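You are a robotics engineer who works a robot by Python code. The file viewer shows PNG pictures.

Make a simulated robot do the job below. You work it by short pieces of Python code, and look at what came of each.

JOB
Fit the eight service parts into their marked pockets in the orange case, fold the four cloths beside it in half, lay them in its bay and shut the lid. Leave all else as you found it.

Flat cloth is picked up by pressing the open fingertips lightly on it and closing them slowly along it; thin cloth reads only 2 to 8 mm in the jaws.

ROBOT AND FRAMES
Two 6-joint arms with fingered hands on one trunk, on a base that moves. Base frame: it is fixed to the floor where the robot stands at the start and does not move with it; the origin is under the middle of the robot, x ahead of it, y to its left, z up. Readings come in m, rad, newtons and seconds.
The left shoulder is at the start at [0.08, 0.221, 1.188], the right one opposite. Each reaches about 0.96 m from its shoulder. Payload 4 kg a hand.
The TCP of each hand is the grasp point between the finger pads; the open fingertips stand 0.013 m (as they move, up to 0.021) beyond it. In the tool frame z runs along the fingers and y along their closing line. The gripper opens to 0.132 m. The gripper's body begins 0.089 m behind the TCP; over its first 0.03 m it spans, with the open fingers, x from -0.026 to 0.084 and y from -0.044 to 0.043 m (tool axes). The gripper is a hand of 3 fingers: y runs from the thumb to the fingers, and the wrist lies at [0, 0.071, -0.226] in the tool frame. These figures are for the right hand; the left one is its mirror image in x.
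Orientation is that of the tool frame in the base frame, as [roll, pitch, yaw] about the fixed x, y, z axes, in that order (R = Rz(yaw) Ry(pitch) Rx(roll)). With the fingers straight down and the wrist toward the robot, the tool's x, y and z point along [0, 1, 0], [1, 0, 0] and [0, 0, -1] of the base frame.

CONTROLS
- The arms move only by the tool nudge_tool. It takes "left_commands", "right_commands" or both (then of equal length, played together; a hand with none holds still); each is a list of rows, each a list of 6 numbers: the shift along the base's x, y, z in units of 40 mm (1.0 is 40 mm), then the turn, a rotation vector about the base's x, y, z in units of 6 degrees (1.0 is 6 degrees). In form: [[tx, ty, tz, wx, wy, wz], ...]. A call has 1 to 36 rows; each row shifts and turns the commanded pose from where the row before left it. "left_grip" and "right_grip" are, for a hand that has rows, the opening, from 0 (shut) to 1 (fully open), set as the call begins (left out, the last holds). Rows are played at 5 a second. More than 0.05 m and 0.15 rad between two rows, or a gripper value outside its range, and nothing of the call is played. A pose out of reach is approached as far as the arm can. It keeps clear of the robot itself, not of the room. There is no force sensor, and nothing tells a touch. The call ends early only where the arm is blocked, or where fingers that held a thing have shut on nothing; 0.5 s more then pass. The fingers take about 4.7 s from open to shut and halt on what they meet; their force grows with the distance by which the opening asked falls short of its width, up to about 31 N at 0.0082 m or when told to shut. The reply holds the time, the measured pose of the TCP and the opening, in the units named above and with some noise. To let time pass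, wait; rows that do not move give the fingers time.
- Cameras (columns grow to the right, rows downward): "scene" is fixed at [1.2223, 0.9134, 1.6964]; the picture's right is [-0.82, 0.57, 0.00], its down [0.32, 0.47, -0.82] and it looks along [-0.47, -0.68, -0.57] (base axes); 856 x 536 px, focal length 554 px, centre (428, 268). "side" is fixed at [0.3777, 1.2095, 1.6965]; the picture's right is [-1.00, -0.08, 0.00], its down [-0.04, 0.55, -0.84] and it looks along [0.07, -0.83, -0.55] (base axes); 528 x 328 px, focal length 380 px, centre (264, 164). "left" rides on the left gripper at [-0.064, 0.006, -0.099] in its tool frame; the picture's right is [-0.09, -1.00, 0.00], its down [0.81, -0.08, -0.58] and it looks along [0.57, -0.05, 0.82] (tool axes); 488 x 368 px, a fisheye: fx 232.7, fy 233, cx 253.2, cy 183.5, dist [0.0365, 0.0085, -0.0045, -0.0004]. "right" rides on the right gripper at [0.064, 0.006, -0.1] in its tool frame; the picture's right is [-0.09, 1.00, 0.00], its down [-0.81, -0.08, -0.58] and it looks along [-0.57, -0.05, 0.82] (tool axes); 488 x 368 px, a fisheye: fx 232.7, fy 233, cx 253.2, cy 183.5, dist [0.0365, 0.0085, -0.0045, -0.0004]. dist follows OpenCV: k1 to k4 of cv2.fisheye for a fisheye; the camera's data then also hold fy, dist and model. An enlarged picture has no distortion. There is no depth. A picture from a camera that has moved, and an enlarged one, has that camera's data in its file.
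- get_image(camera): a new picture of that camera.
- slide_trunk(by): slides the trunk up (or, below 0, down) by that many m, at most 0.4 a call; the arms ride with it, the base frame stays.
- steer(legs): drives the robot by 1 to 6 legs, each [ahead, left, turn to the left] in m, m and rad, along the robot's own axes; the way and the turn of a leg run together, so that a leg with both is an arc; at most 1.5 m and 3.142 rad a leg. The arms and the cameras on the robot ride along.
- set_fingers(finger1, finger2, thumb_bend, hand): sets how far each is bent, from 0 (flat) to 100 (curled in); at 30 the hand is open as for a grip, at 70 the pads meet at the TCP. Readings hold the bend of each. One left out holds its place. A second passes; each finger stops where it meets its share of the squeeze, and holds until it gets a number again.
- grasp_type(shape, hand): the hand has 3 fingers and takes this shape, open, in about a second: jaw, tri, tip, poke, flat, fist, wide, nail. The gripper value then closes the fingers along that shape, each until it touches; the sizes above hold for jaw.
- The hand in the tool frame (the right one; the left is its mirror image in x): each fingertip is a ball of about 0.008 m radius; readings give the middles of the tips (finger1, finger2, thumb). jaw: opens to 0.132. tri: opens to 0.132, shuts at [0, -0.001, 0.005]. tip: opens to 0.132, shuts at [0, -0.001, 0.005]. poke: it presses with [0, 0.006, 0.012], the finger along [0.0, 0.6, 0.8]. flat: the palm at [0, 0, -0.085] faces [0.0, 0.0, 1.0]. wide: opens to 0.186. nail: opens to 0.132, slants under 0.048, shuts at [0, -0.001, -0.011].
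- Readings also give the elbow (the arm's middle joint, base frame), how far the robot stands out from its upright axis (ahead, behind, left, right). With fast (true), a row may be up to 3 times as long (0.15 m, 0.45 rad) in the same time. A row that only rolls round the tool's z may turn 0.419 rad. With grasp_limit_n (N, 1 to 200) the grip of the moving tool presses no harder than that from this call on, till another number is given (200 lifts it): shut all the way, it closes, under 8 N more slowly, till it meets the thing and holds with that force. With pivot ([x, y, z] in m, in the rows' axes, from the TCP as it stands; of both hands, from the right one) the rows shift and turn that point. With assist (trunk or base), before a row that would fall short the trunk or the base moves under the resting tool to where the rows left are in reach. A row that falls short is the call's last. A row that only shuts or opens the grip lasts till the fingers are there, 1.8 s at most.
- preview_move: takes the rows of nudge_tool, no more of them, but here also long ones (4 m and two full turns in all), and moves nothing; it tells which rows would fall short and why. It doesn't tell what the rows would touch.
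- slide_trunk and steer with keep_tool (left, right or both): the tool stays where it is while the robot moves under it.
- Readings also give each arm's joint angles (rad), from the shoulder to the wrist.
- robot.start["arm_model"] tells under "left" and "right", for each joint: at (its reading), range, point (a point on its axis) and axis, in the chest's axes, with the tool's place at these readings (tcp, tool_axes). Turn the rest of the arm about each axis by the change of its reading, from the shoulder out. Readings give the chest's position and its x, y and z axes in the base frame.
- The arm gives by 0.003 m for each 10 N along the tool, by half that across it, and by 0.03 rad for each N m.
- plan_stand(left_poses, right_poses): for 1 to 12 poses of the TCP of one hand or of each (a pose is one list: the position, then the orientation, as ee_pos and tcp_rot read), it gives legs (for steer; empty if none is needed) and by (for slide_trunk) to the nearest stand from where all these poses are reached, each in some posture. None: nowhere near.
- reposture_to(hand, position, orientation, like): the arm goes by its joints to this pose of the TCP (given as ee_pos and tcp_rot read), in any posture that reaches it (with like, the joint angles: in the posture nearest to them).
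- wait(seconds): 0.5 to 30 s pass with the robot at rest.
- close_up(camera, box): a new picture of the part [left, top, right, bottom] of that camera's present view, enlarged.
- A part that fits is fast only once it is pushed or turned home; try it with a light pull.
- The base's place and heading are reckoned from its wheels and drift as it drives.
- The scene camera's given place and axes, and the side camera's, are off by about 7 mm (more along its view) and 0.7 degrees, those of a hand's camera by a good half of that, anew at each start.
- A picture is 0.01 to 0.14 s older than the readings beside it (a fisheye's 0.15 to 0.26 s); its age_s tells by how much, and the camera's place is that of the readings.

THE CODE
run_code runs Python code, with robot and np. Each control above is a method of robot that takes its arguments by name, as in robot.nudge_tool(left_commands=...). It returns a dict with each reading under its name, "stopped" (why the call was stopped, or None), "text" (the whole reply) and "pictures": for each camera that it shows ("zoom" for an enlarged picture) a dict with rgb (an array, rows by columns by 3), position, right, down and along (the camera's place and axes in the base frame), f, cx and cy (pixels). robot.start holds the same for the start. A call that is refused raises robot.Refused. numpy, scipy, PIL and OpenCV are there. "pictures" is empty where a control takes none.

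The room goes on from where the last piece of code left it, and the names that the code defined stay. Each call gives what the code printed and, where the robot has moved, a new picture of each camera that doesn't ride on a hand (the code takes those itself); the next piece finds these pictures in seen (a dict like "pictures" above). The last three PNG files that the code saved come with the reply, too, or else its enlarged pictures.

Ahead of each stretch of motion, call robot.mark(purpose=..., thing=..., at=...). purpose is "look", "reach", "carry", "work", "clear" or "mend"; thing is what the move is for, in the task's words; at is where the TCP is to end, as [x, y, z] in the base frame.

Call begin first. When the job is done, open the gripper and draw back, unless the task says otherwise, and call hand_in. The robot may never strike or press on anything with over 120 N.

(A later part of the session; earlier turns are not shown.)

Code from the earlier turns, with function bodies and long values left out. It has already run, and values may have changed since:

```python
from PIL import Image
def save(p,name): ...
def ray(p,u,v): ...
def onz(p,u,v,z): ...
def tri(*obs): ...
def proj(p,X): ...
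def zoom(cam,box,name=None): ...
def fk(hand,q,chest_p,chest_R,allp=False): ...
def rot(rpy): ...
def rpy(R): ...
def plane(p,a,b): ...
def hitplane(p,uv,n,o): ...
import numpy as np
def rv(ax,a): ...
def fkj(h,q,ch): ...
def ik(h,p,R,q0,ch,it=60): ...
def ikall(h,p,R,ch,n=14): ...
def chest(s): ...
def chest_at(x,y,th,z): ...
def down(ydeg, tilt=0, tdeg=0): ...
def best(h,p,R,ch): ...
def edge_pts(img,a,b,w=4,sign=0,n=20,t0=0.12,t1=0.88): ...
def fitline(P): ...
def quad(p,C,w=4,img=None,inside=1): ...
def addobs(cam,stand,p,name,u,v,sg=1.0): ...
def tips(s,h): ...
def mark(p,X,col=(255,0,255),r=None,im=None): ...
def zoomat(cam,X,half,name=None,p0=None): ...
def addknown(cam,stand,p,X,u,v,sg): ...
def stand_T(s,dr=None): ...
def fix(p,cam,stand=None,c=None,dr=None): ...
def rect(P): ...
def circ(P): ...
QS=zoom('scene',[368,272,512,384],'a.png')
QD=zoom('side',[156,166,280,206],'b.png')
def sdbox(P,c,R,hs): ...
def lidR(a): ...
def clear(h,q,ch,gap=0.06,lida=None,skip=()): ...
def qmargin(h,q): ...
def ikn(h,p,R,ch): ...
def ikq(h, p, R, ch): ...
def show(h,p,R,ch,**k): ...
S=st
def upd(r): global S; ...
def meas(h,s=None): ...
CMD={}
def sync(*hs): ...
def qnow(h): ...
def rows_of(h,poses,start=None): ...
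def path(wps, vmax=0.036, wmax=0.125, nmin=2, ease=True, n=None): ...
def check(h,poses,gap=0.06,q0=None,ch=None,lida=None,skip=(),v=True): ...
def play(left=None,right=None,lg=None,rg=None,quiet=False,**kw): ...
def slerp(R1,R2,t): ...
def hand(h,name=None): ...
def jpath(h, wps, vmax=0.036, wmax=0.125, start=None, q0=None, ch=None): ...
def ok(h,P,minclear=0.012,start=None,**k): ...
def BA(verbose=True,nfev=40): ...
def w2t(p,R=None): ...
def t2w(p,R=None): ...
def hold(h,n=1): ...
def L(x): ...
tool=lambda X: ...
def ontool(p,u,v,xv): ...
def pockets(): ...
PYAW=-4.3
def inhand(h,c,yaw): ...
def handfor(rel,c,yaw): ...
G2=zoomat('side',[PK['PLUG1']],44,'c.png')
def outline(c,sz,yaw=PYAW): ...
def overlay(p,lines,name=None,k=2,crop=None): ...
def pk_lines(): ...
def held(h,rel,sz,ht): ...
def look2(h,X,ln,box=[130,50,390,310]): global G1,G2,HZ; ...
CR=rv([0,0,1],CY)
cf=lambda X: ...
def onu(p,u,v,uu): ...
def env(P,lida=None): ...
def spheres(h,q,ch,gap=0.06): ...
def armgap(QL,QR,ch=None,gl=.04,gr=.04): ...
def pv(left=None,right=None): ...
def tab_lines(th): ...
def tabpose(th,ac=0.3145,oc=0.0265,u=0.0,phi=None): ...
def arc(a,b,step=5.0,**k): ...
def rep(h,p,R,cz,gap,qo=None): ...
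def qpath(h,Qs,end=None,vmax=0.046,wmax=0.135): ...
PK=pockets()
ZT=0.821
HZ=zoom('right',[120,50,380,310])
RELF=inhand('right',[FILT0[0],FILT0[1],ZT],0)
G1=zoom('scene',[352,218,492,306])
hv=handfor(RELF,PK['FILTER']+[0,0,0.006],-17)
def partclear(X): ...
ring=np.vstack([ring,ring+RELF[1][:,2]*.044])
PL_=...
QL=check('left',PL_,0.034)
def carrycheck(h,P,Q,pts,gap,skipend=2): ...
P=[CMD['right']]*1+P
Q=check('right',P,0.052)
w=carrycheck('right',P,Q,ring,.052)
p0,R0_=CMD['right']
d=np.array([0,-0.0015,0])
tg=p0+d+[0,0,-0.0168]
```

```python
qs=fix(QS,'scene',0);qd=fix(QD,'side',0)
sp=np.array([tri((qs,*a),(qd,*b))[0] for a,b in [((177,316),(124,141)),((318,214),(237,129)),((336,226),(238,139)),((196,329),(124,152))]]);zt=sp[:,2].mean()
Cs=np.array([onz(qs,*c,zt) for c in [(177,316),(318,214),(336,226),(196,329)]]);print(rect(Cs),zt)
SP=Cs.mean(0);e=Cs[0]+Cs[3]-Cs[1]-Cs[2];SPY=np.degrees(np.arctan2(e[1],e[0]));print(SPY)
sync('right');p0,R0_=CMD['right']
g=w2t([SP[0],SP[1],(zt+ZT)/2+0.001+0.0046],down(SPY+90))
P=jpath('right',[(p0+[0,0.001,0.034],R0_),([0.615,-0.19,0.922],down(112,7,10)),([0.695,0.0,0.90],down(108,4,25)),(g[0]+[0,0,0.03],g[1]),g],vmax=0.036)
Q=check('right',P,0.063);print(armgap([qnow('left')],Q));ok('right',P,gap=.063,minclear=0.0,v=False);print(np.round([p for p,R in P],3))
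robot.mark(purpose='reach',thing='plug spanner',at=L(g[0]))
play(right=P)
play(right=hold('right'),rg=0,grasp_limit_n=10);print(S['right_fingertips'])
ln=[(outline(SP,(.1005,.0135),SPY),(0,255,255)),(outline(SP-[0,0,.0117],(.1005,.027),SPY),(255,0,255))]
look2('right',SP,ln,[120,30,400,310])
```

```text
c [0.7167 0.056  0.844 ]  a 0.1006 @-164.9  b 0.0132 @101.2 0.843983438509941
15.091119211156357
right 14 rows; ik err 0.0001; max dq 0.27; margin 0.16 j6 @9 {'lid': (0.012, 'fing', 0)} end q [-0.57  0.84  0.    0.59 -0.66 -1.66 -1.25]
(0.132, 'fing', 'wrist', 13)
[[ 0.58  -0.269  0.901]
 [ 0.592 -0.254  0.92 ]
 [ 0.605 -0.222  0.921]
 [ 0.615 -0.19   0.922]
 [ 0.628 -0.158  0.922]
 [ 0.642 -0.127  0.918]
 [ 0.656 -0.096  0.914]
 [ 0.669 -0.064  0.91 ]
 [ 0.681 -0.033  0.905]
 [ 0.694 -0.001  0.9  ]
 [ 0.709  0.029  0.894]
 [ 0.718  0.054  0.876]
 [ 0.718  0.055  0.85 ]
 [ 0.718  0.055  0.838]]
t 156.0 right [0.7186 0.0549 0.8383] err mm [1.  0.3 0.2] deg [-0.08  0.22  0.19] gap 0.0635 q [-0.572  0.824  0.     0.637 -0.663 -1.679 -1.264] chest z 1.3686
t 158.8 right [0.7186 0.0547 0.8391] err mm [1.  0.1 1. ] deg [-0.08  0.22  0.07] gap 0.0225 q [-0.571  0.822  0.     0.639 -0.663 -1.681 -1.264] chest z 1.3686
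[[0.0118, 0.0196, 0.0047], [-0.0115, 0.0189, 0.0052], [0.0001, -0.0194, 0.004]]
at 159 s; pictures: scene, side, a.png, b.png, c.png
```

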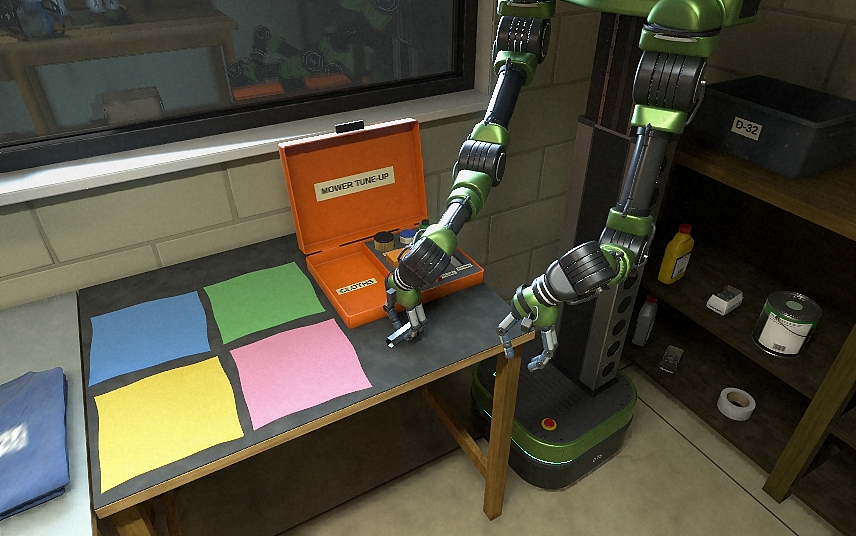

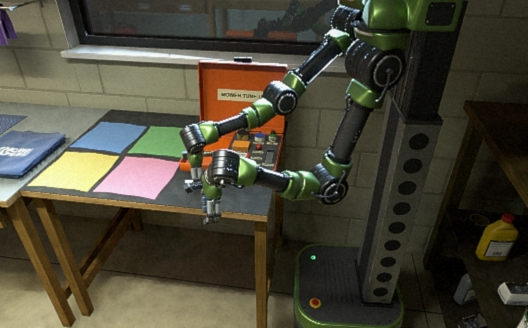

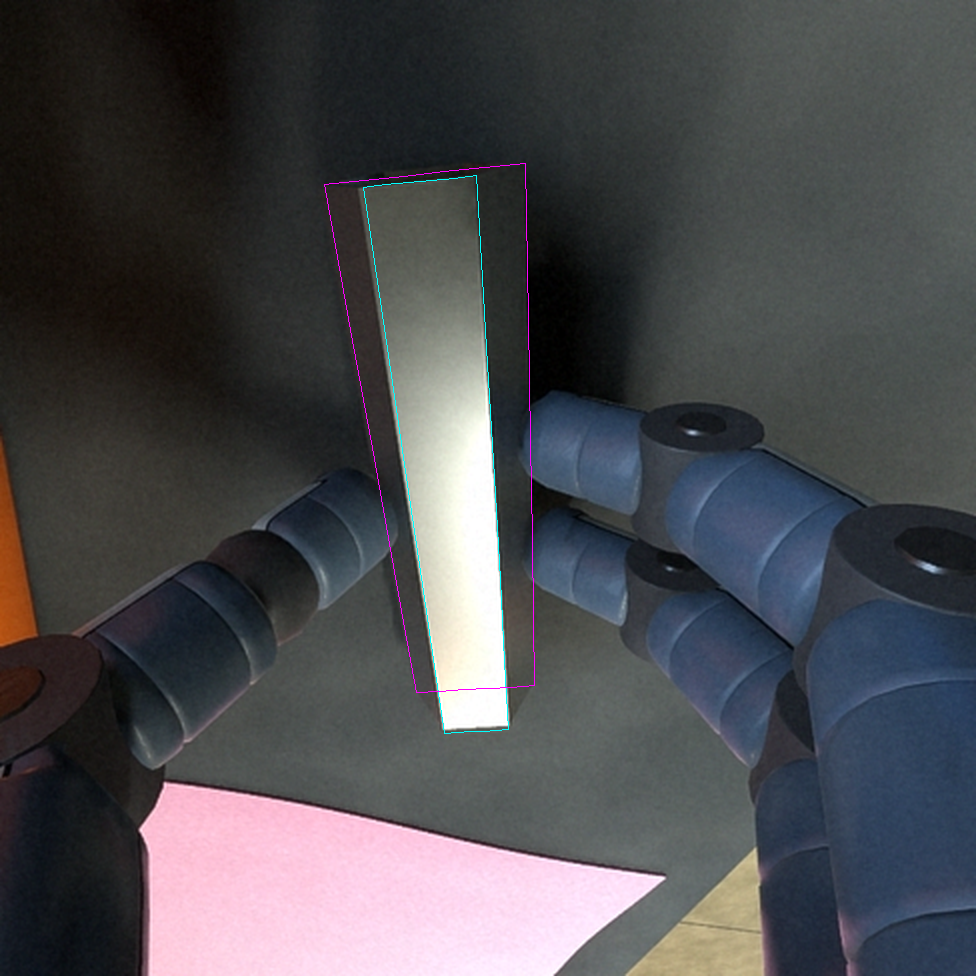

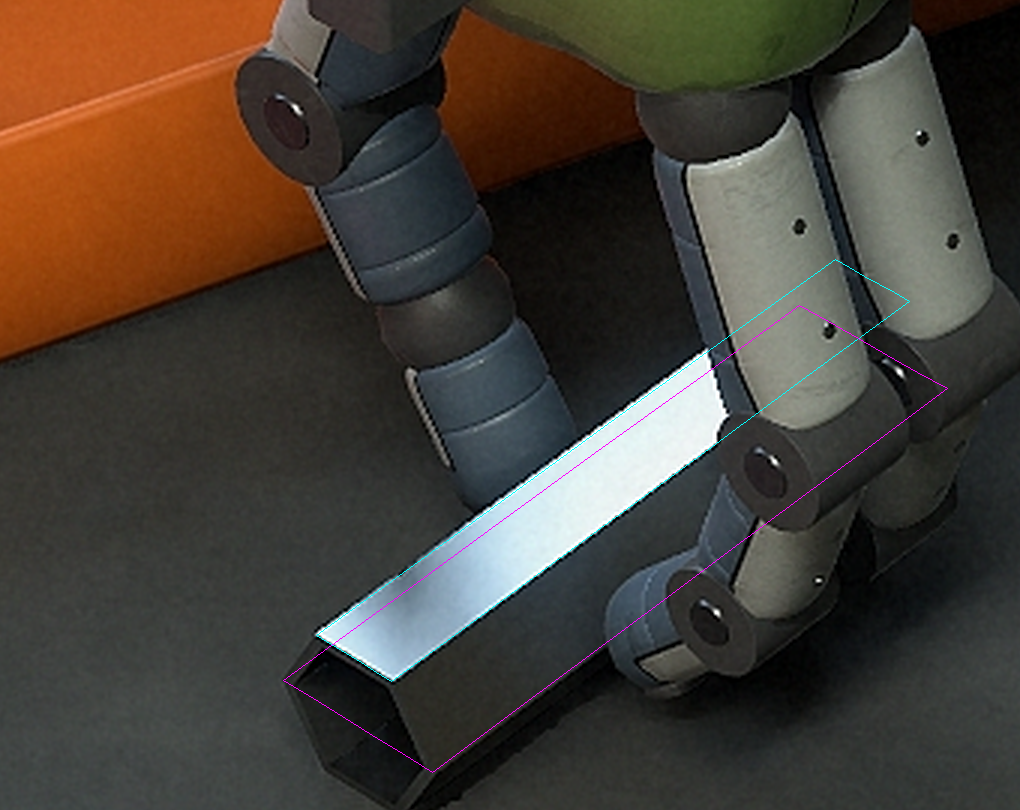

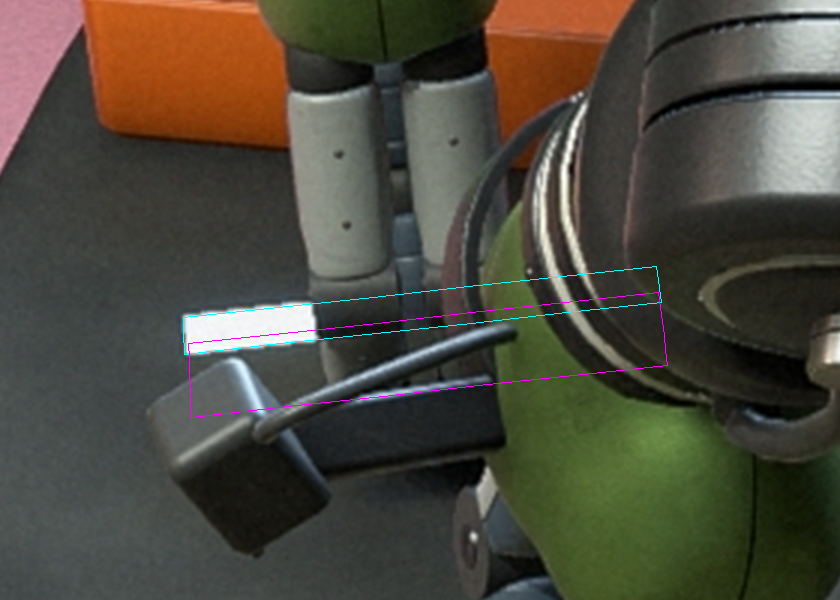

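```python
REL=inhand('right',[SP[0],SP[1],ZT],SPY)
sync('right');p0,R0_=CMD['right']
hv=handfor(REL,PK['SPAN']+[0,0,0.006],PYAW+90);print(hv[0])
P1=[(p0+[0,0,0.004],R0_),(p0+[0,0,0.012],R0_),(p0+[-0.002,0,0.026],R0_)]
P=P1+path([P1[-1],([0.69,0.045,0.895],slerp(R0_,hv[1],0.15)),([0.58,-0.03,0.915],slerp(R0_,hv[1],0.65)),([0.475,-0.105,0.912],slerp(R0_,hv[1],0.98)),(hv[0]+[0.001,0.0,0.016],hv[1]),hv],vmax=0.034)
Q=check('right',P,0.024);pts=REL[0]+np.array([[x,y,z] for x in np.linspace(-.05,.05,7) for y,z in [(-.007,0),(.007,0),(-.0135,.012),(.0135,.012)]])@REL[1].T
w=carrycheck('right',P[3:],Q[3:],pts,.024);print(w,armgap([qnow('left')],Q));pv(None,P)
assert min(w.values())>0.008
robot.mark(purpose='carry',thing='plug spanner',at=L(hv[0]-[0,0,0.01]))
play(right=P+P[-1:]*2);print(S['right_fingertips'])
def hexl(h,rel):
    p,R=t2w(*meas(h));c=p+R@rel[0];Rb=R@rel[1]
    return [(c+(outline([0,0,z],(.1005,w_),0))@Rb.T,col) for z,w_,col in [(0.0233,.0135,(0,255,255)),(.0117,.027,(255,0,255))]]
look2('right',PK['SPAN'],pk_lines()+hexl('right',REL),[120,30,400,310])
```

```text
[ 0.459  -0.1183  0.8793]
right 17 rows; ik err 0.0001; max dq 0.22; margin 0.19 j6 @4 {} end q [-0.45 -0.31  0.    2.3  -0.33 -1.37 -2.66]
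{'bulb': 0.026, 'plug1': 0.029, 'plug2': 0.027, 'table': 0.038, 'case': 0.029, 'h_plug1': 0.035, 'h_plug2': 0.034} (0.134, 'palm', 'wrist', 0)
STOPPED: stopped in row 7 (right hand): the held thing left the tool; the commanded pose is now the measured one
t: 160.5
left_ee_pos: [0.6202, 0.341, 0.9248]
left_tcp_rot: [-3.083, 0.179, -2.646]
left_finger_gap: 0.0338
left_shape: jaw
left_bend: [60.0, 60.0, 60.0]
left_fingertips: [[-0.0119, 0.0238, 0.0052], [0.012, 0.0249, 0.0056], [-0.0001, -0.0247, 0.0041]]
left_joint angles: [0.433, 0.176, 0.0, 1.918, 0.764, -1.775, 1.852]
left_elbow: [0.256, 0.263, 1.006]
right_ee_pos: [0.6729, 0.0358, 0.9005]
right_tcp_rot: [3.14, 0.002, -2.594]
right_finger_gap: 0.0
right_shape: jaw
right_bend: [70.0, 71.0, 70.0]
right_fingertips: [[0.0118, 0.0073, 0.0049], [-0.0116, 0.0058, 0.0063], [0.0, -0.007, 0.0038]]
right_joint angles: [-0.592, 0.55, 0.0, 1.304, -0.721, -1.81, -1.721]
right_elbow: [0.352, -0.094, 1.069]
right joints allow a turn about the tool's z of: [0.349, -1.222]
trunk travel left (down, up): [-0.621, 0.219]
robot x, y, heading: [0.0839, 0.0004, 0.0]
stands out: [0.63, 0.29, 0.46, 0.32]
chest position: [0.0855, 0.001, 1.3686]
chest axes: [[1.0, -0.002, -0.0023], [0.002, 1.0, -0.0009], [0.0023, 0.0009, 1.0]]
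stopped in row 7 (right hand): the held thing left the tool; the commanded pose is now the measured one
t 160.5 right [0.6729 0.0358 0.9005] err mm [0. 0. 0.] deg [0. 0. 0.] gap 0.0 q [-0.592  0.55   0.     1.304 -0.721 -1.81  -1.721] chest z 1.3686
[[0.0118, 0.0073, 0.0049], [-0.0116, 0.0058, 0.0063], [0.0, -0.007, 0.0038]]
at 161 s; pictures: scene, side, a.png, b.png, c.png
```

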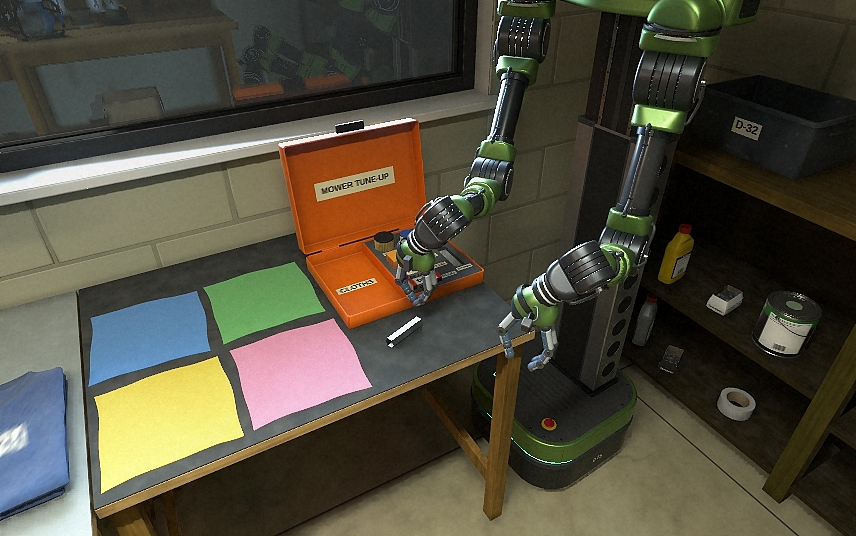

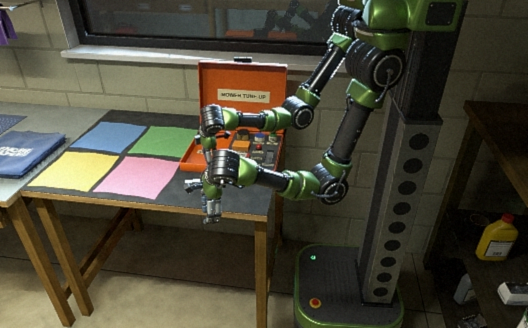

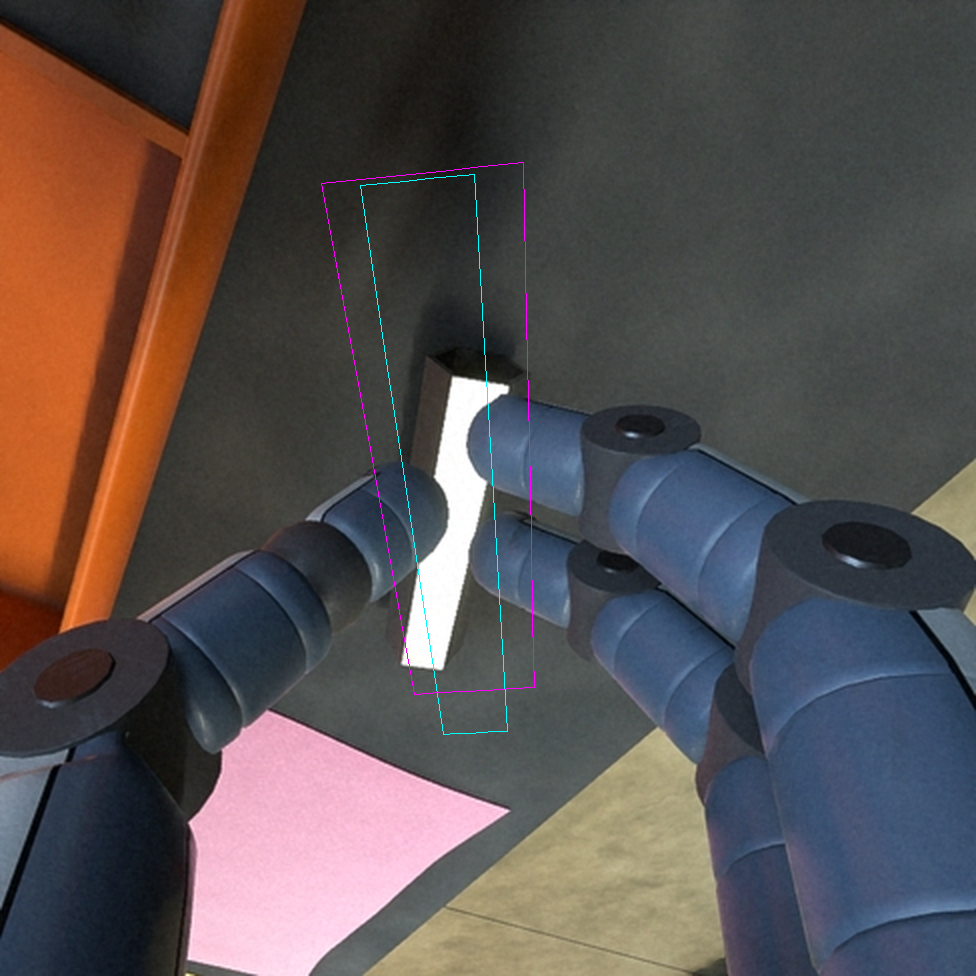

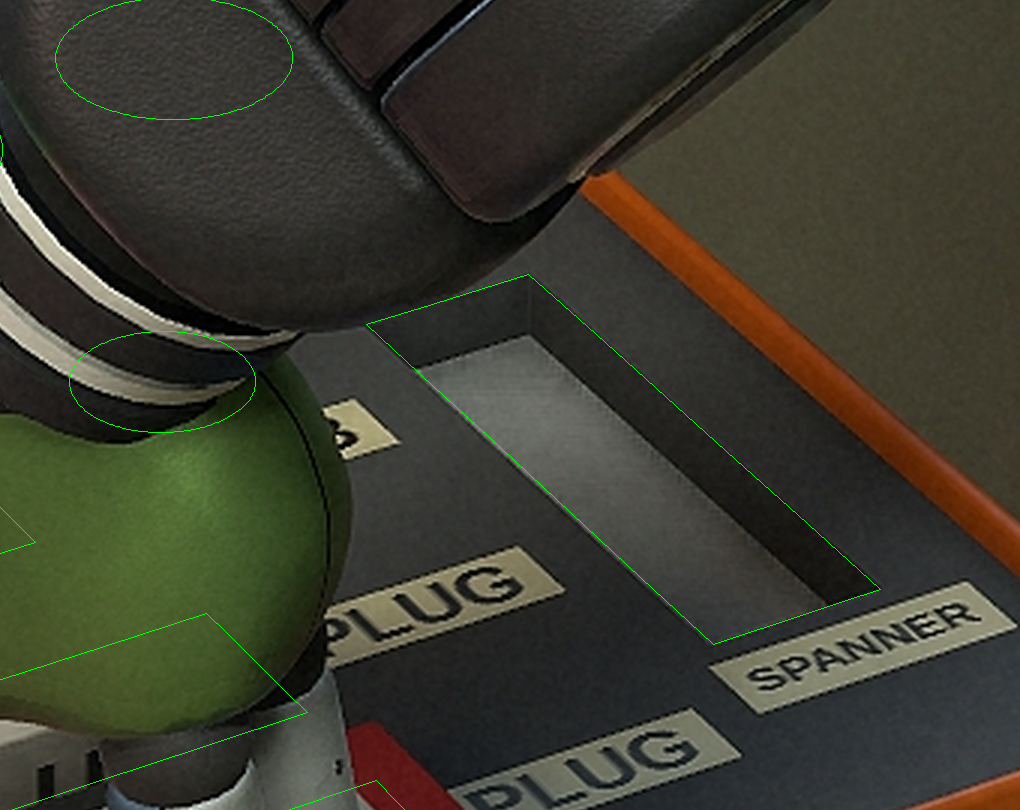

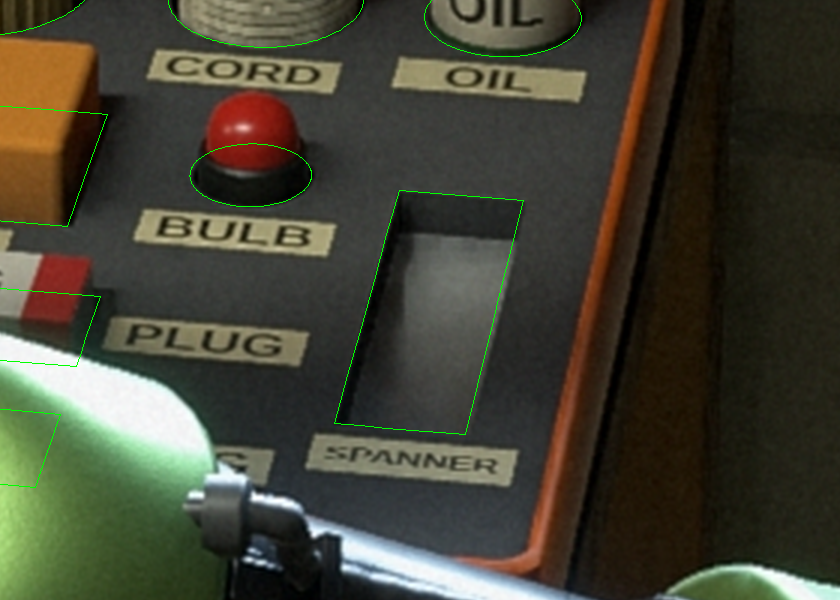

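```python
SS=zoom('scene',[340,290,482,379]);SD=zoom('side',[160,160,248,215])
ln=[(outline(SP,(.1005,.0135),SPY),(0,255,255)),(outline(SP-[0,0,.0117],(.1005,.027),SPY),(255,0,255))]
overlay(fix(SS,'scene'),ln,'a.png',3,(250,140,560,380));overlay(fix(SD,'side'),ln,'b.png',3,(120,60,400,220))
```

```text
at 161 s; pictures: a.png, b.png
```

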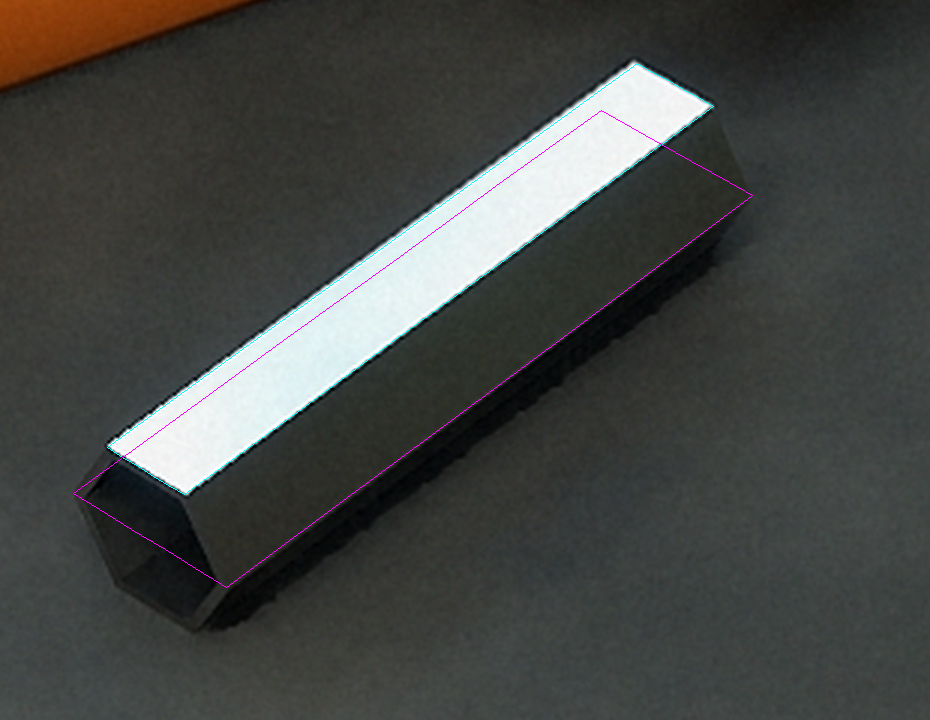

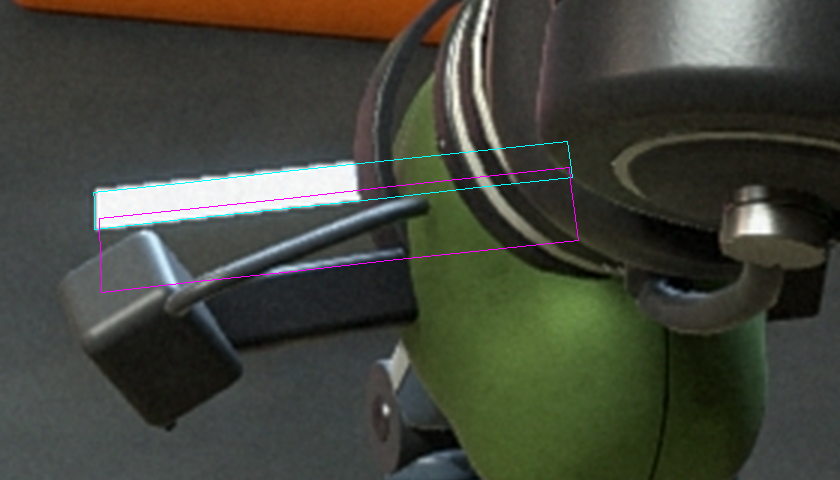

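```python
sync('right')
g=w2t([SP[0],SP[1],0.8346],down(SPY+90))
P=path([CMD['right'],(g[0]+[-0.004,-0.002,0.04],g[1]),(g[0]+[0,0,0.03],g[1])],n=8)+path([(g[0]+[0,0,0.03],g[1]),g],n=4)
ok('right',P,gap=.04)
robot.mark(purpose='mend',thing='plug spanner',at=L(g[0]))
play(right=P,rg=0.32)
play(right=hold('right'),rg=0,grasp_limit_n=10);print(S['right_fingertips'])
look2('right',SP,ln,[120,30,400,310])
```

```text
right 12 rows; ik err 0.0000; max dq 0.10; margin 0.19 j6 @2 {} end q [-0.57  0.84  0.    0.58 -0.66 -1.65 -1.24]
t 163.4 right [0.7183 0.0546 0.8343] err mm [ 0.7 -0.  -0.3] deg [ 0.2   0.05 -0.04] gap 0.0419 q [-0.571  0.822  0.     0.627 -0.66  -1.669 -1.253] chest z 1.3686
t 165.0 right [0.7183 0.0548 0.834 ] err mm [ 0.7  0.2 -0.6] deg [ 0.2   0.05 -0.04] gap 0.0244 q [-0.571  0.822  0.     0.627 -0.66  -1.669 -1.253] chest z 1.3685
[[0.0126, 0.0205, 0.0043], [-0.0118, 0.0199, 0.005], [0.0004, -0.0203, 0.0029]]
at 165 s; pictures: scene, side, a.png, b.png, c.png
```

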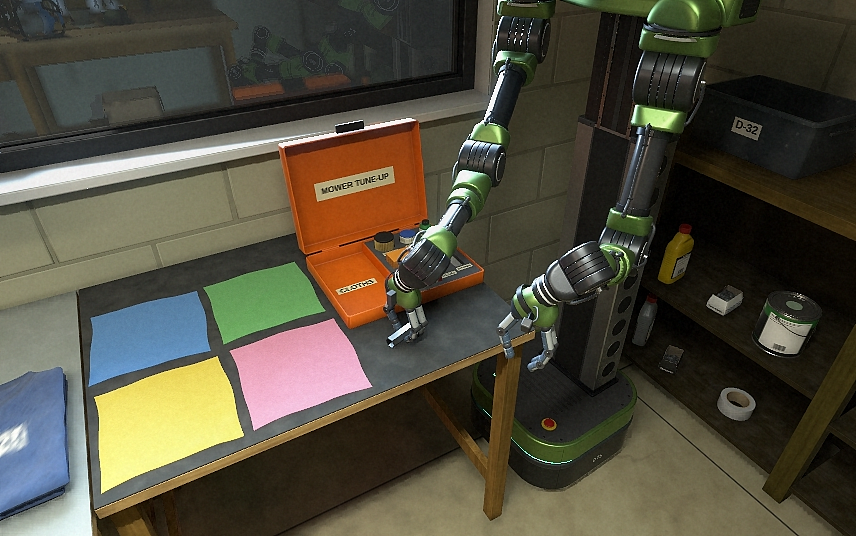

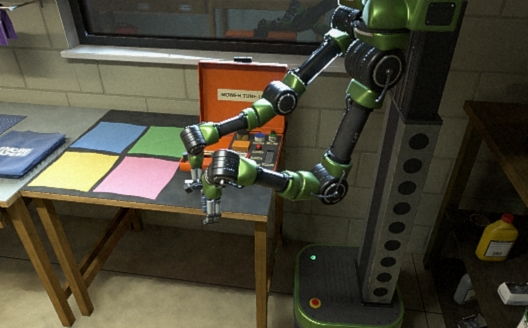

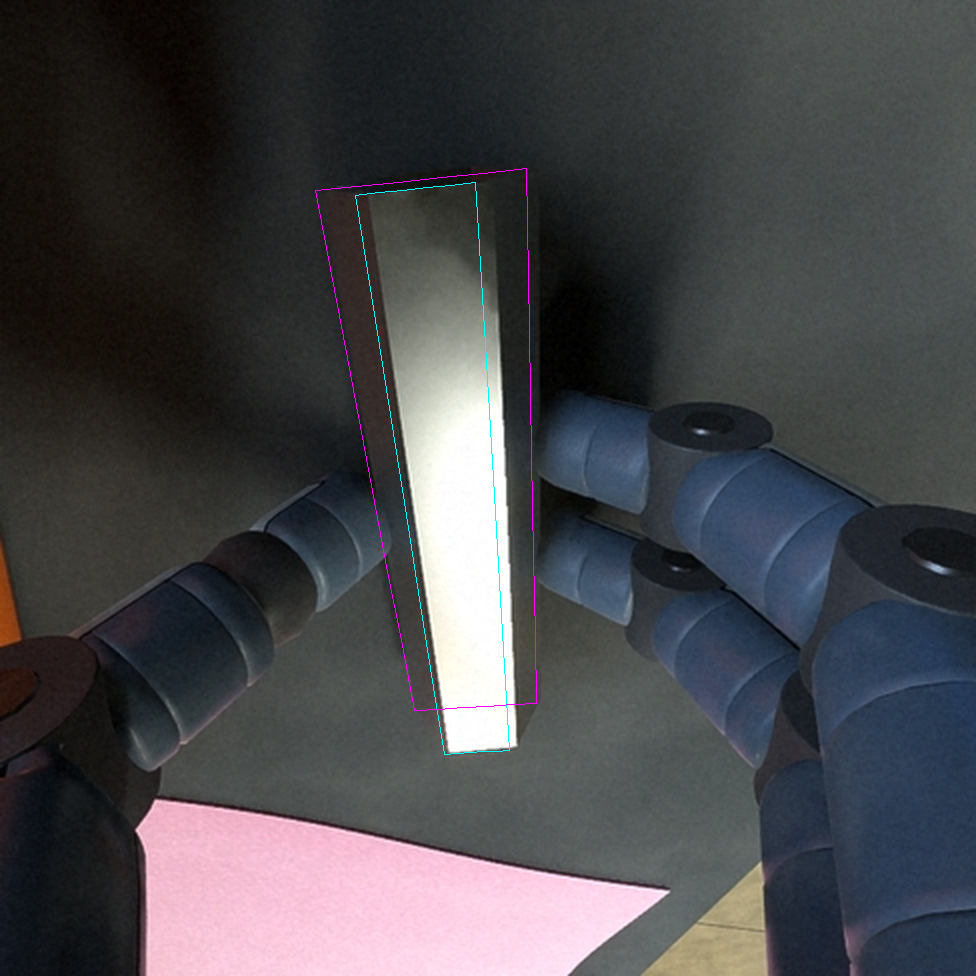

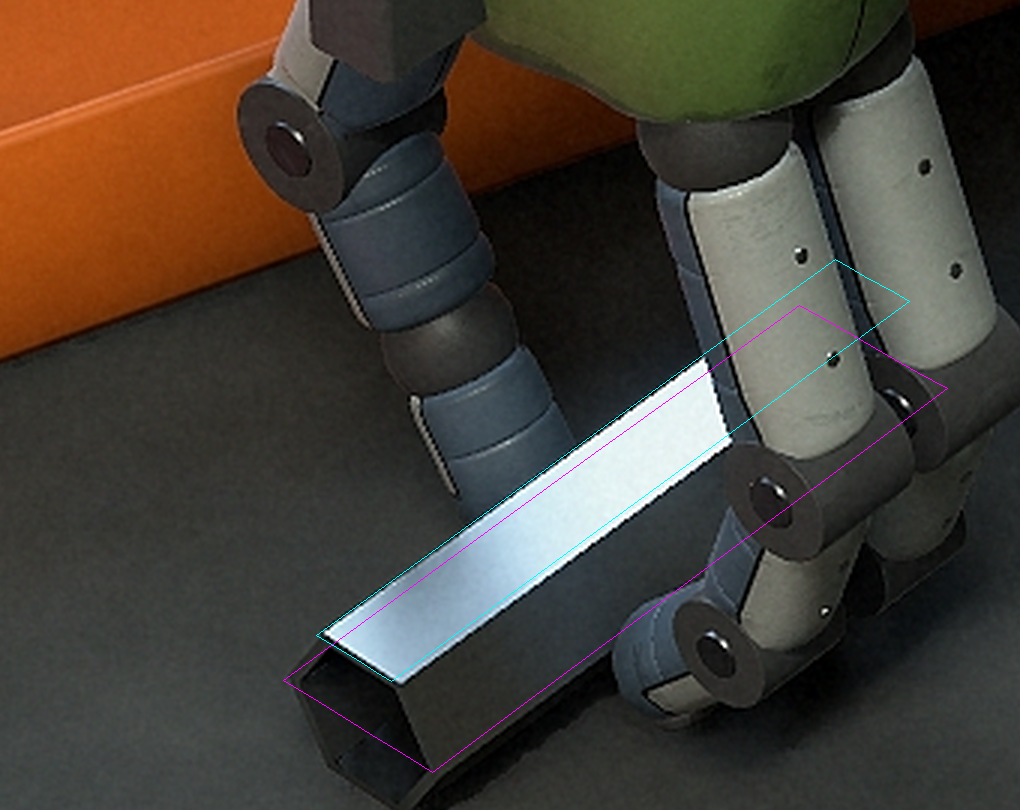

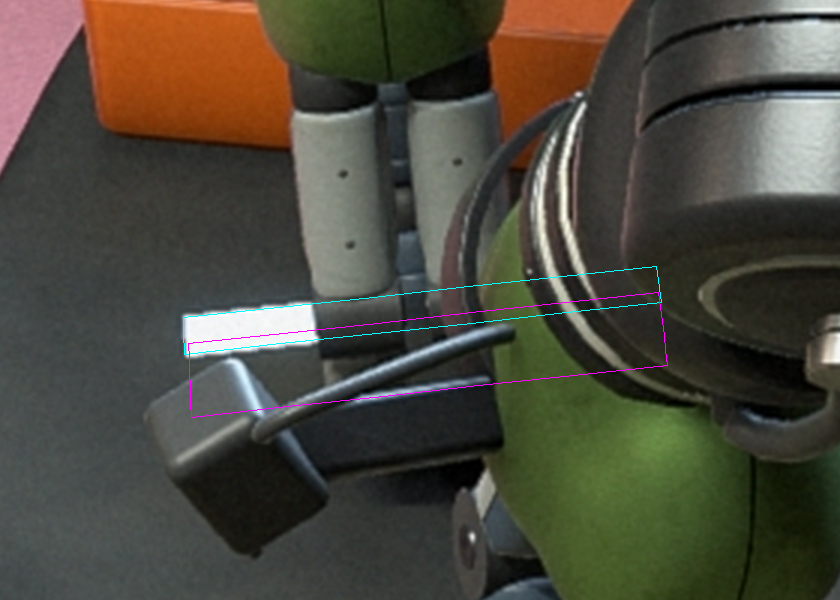

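```python
cy=np.array([np.cos(np.radians(SPY+90)),np.sin(np.radians(SPY+90)),0])
REL=inhand('right',np.array([SP[0],SP[1],ZT])+0.0012*cy,SPY-0.3)
sync('right');p0,R0_=CMD['right']
hv=handfor(REL,PK['SPAN']+[0,0,0.007],PYAW+90);print(hv[0])
robot.mark(purpose='carry',thing='plug spanner',at=L(hv[0]-[0,0,0.008]))
play(right=[(p0+[0,0,0.003],R0_),(p0+[0,0,0.008],R0_),(p0+[0,0,0.013],R0_)]);print(S['right_fingertips'])
assert 0.022<S['right_finger_gap']<0.027
P=path([CMD['right'],([0.712,0.054,0.87],slerp(R0_,hv[1],0.04)),([0.685,0.04,0.893],slerp(R0_,hv[1],0.18)),([0.58,-0.03,0.908],slerp(R0_,hv[1],0.65)),([0.475,-0.105,0.905],slerp(R0_,hv[1],0.98)),(hv[0]+[0.001,0.0,0.014],hv[1]),hv],vmax=0.03,wmax=0.11)
Q=check('right',P,0.024);pts=REL[0]+np.array([[x,y,z] for x in np.linspace(-.05,.05,7) for y,z in [(-.007,0),(.007,0),(-.0135,.012),(.0135,.012)]])@REL[1].T
w=carrycheck('right',P,Q,pts,.024);print(w);pv(None,P)
assert min(w.values())>0.008
play(right=P+P[-1:]*2);print(S['right_fingertips'])
look2('right',PK['SPAN'],pk_lines()+hexl('right',REL),[120,30,400,310])
```

```text
[ 0.46   -0.1187  0.8752]
t 166.2 right [0.7179 0.0549 0.8471] err mm [-0.4  0.1  0.1] deg [0. 0. 0.] gap 0.0244 q [-0.571  0.805  0.     0.7   -0.663 -1.712 -1.286] chest z 1.3685
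[[0.0126, 0.0205, 0.0043], [-0.0118, 0.0199, 0.005], [0.0004, -0.0203, 0.0029]]
right 15 rows; ik err 0.0001; max dq 0.22; margin 0.21 j6 @2 {} end q [-0.44 -0.31  0.    2.29 -0.32 -1.36 -2.67]
{'bulb': 0.026, 'plug1': 0.027, 'plug2': 0.025, 'table': 0.029, 'case': 0.028, 'h_plug1': 0.028, 'h_plug2': 0.027}
t 170.7 right [ 0.4599 -0.1182  0.8753] err mm [-0.1  0.5  0.1] deg [ 0.11 -0.12  0.2 ] gap 0.0248 q [-0.445 -0.311  0.     2.292 -0.326 -1.361 -2.662] chest z 1.3686
[[0.0126, 0.0205, 0.0043], [-0.0122, 0.0185, 0.0051], [0.0004, -0.0203, 0.0029]]
at 171 s; pictures: scene, side, a.png, b.png, c.png
```

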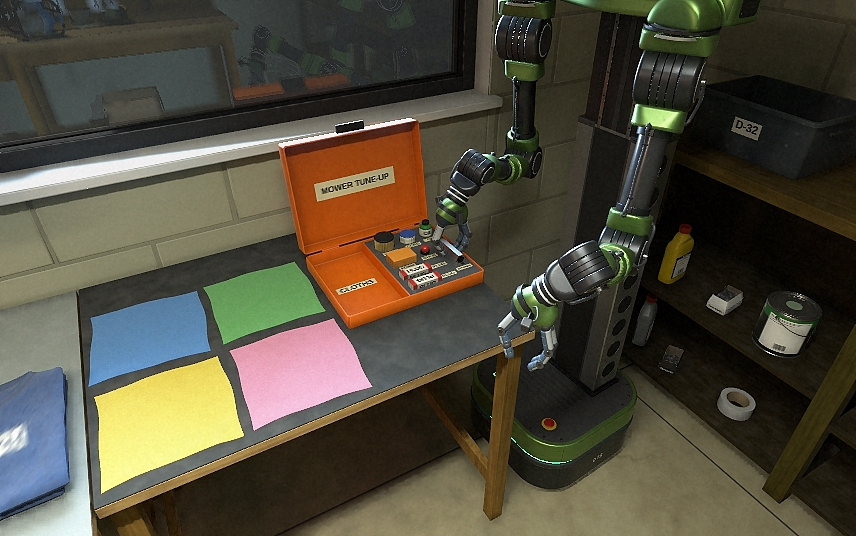

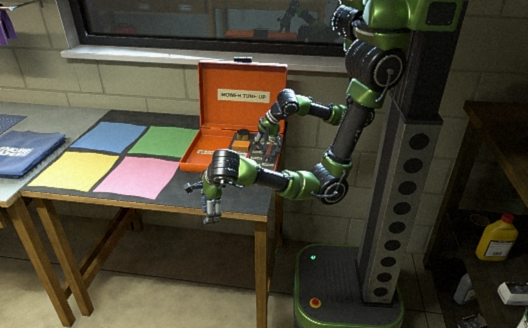

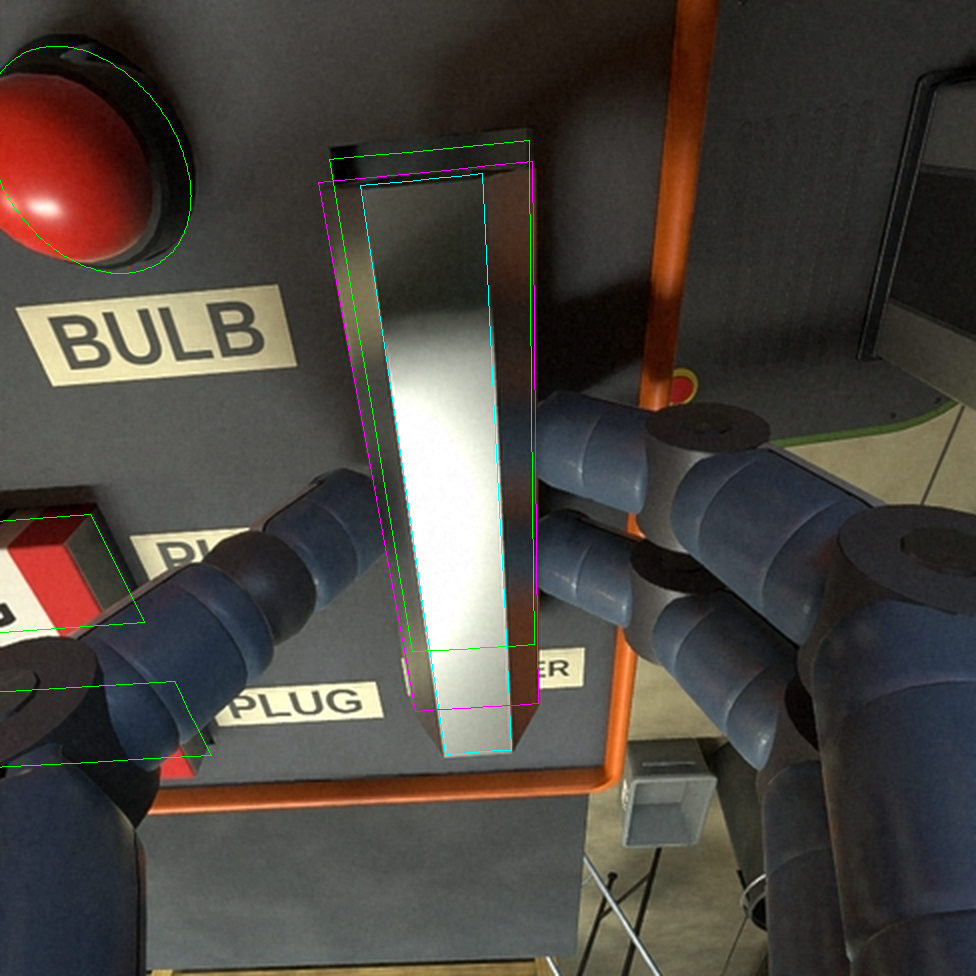

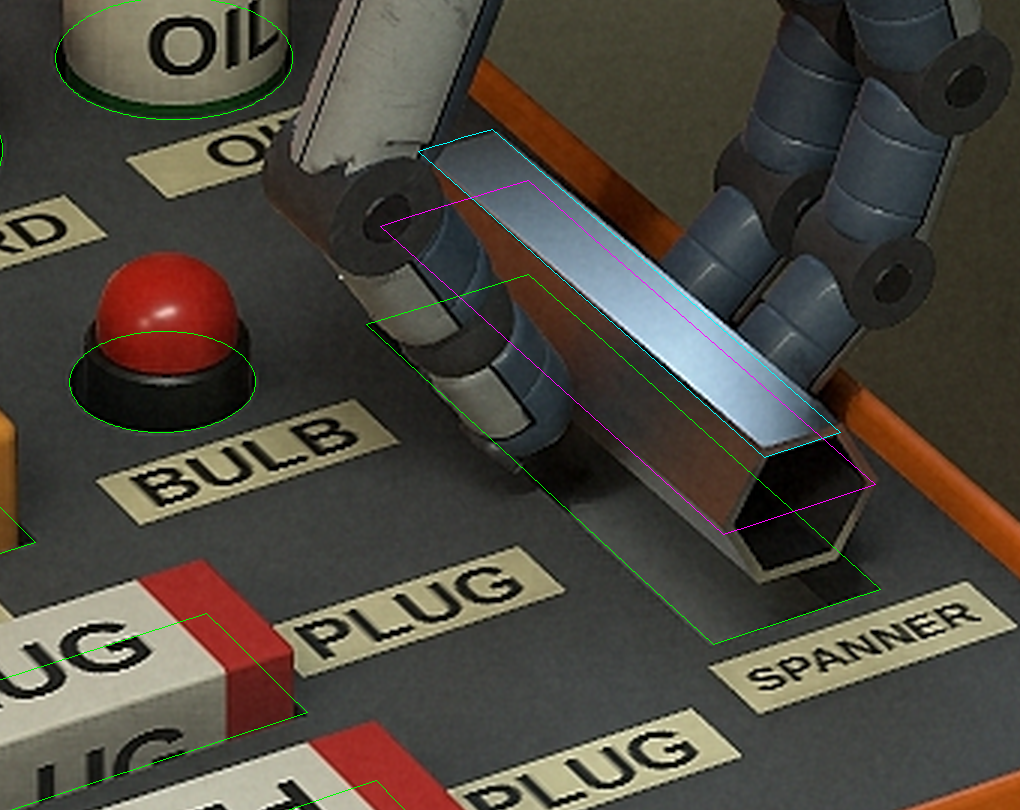

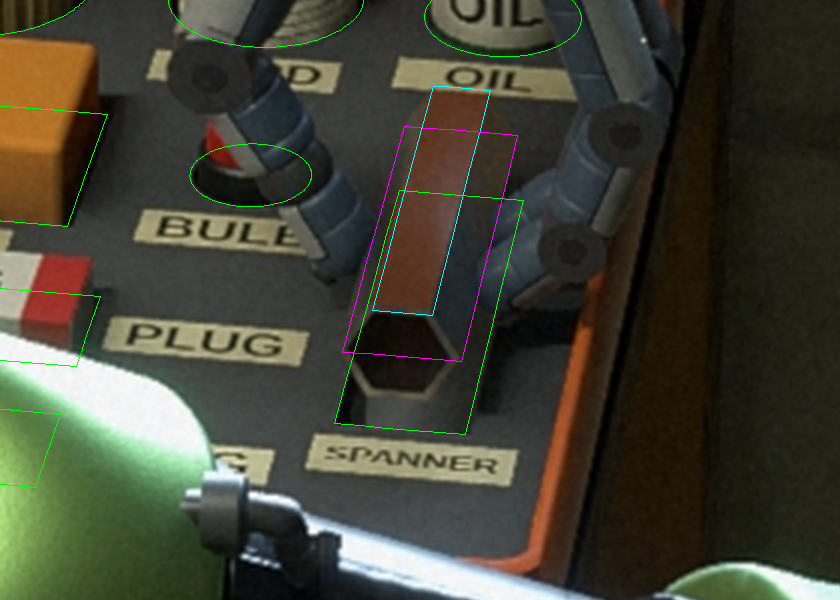

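```python
g1=fix(G1,'scene');g2=fix(G2,'side');hz=fix(HZ,'right')
def T2(a,b): return tri((g1,260+a[0]/3,130+a[1]/3),(g2,120+b[0]/3,60+b[1]/3))
for n,a,b in [('hex bl',(760,583),(364,392)),('hex br',(836,560),(422,397)),('hex tl',(765,449),(373,310)),('hex tr',(838,428),(433,315)),('far tl',(419,151),(433,87)),('far tr',(492,130),(490,90)),('pk nl',(713,644),(335,423)),('pk nr',(880,589),(466,434)),('pk fl',(367,324),(400,190)),('pk fr',(528,275),(523,200))]:
    x,e=T2(a,b);print(n,cf(x),round(e[0],4))
print('hand: pocket far',cf(onz(hz,329/2,148/2,PK['SPAN'][2])),cf(onz(hz,530/2,129/2,PK['SPAN'][2])),'spanner far',cf(onz(hz,360/2,186/2,0.8856)),cf(onz(hz,483/2,174/2,0.8856)),'near',cf(onz(hz,445/2,757/2,0.8856)))
print(cf(PK['SPAN']))
im=Image.fromarray(HZ['rgb']).crop((140,40,300,120)).resize((960,480),Image.LANCZOS);im=Image.fromarray((255*(np.asarray(im)/255.)**0.5).astype('uint8'));im.save('a.png')
```

```text
hex bl [-0.1469  0.093   0.8653] 0.0002
hex br [-0.16    0.0934  0.8655] 0.0003
hex tl [-0.1486  0.0906  0.8865] 0.0005
hex tr [-0.162   0.0898  0.8858] 0.0003
far tl [-0.1482 -0.0096  0.8857] 0.0001
far tr [-0.1616 -0.0099  0.8856] 0.0001
pk nl [-0.14    0.0911  0.8553] 0.0001
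pk nr [-0.1698  0.0912  0.8553] 0.0001
pk fl [-0.1402 -0.0117  0.8553] 0.0
pk fr [-0.1697 -0.0114  0.8552] 0.0001
hand: pocket far [-0.1402 -0.013   0.8552] [-0.17   -0.0129  0.8552] spanner far [-0.1482 -0.0099  0.8856] [-0.1618 -0.0099  0.8856] near [-0.1482  0.0916  0.8856]
[-0.155   0.0399  0.8552]
at 171 s; pictures: a.png
```

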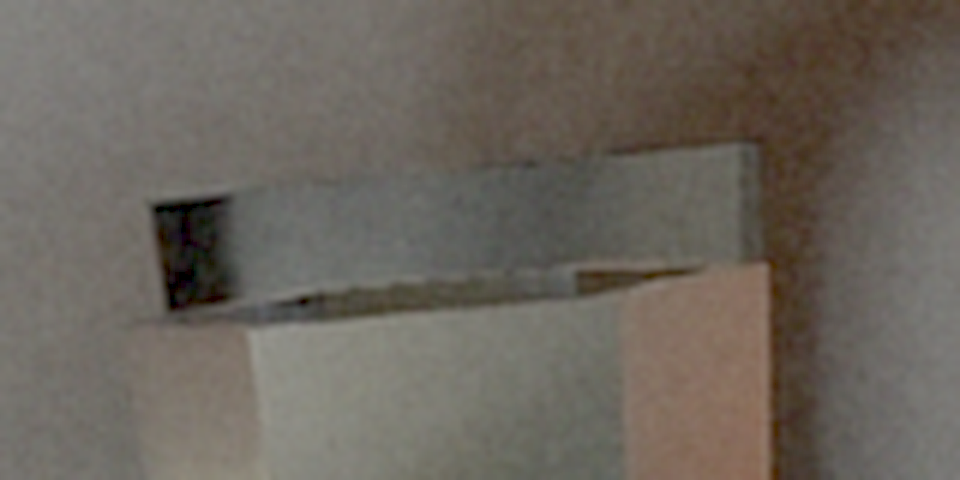

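```python
sync('right');p0,R0_=CMD['right']
d=CR@np.array([0,-0.0012,0]);tg=p0+d+[0,0,-0.0063]
play(right=[(p0+d+[0,0,-0.002],R0_),(p0+d+[0,0,-0.0045],R0_),(tg,R0_)])
robot.mark(purpose='clear',thing='plug spanner',at=L(tg+[0,0,0.04]))
play(right=hold('right'),rg=0.255)
look2('right',PK['SPAN'],pk_lines()+[(outline(PK['SPAN']+[0,0,0.0233-0.0115],(.0135,.1005)),(0,255,255))],[120,30,400,310])
```

```text
t 171.6 right [ 0.4597 -0.1194  0.87  ] err mm [-0.1 -0.   1. ] deg [0. 0. 0.] gap 0.0248 q [-0.442 -0.318  0.     2.281 -0.326 -1.342 -2.66 ] chest z 1.3685
t 172.7 right [ 0.4598 -0.1198  0.8692] err mm [-0.  -0.4  0.2] deg [-0.   -0.   -0.06] gap 0.0345 q [-0.44  -0.318  0.     2.279 -0.325 -1.34  -2.66 ] chest z 1.3686
at 173 s; pictures: scene, side, a.png, b.png, c.png
```

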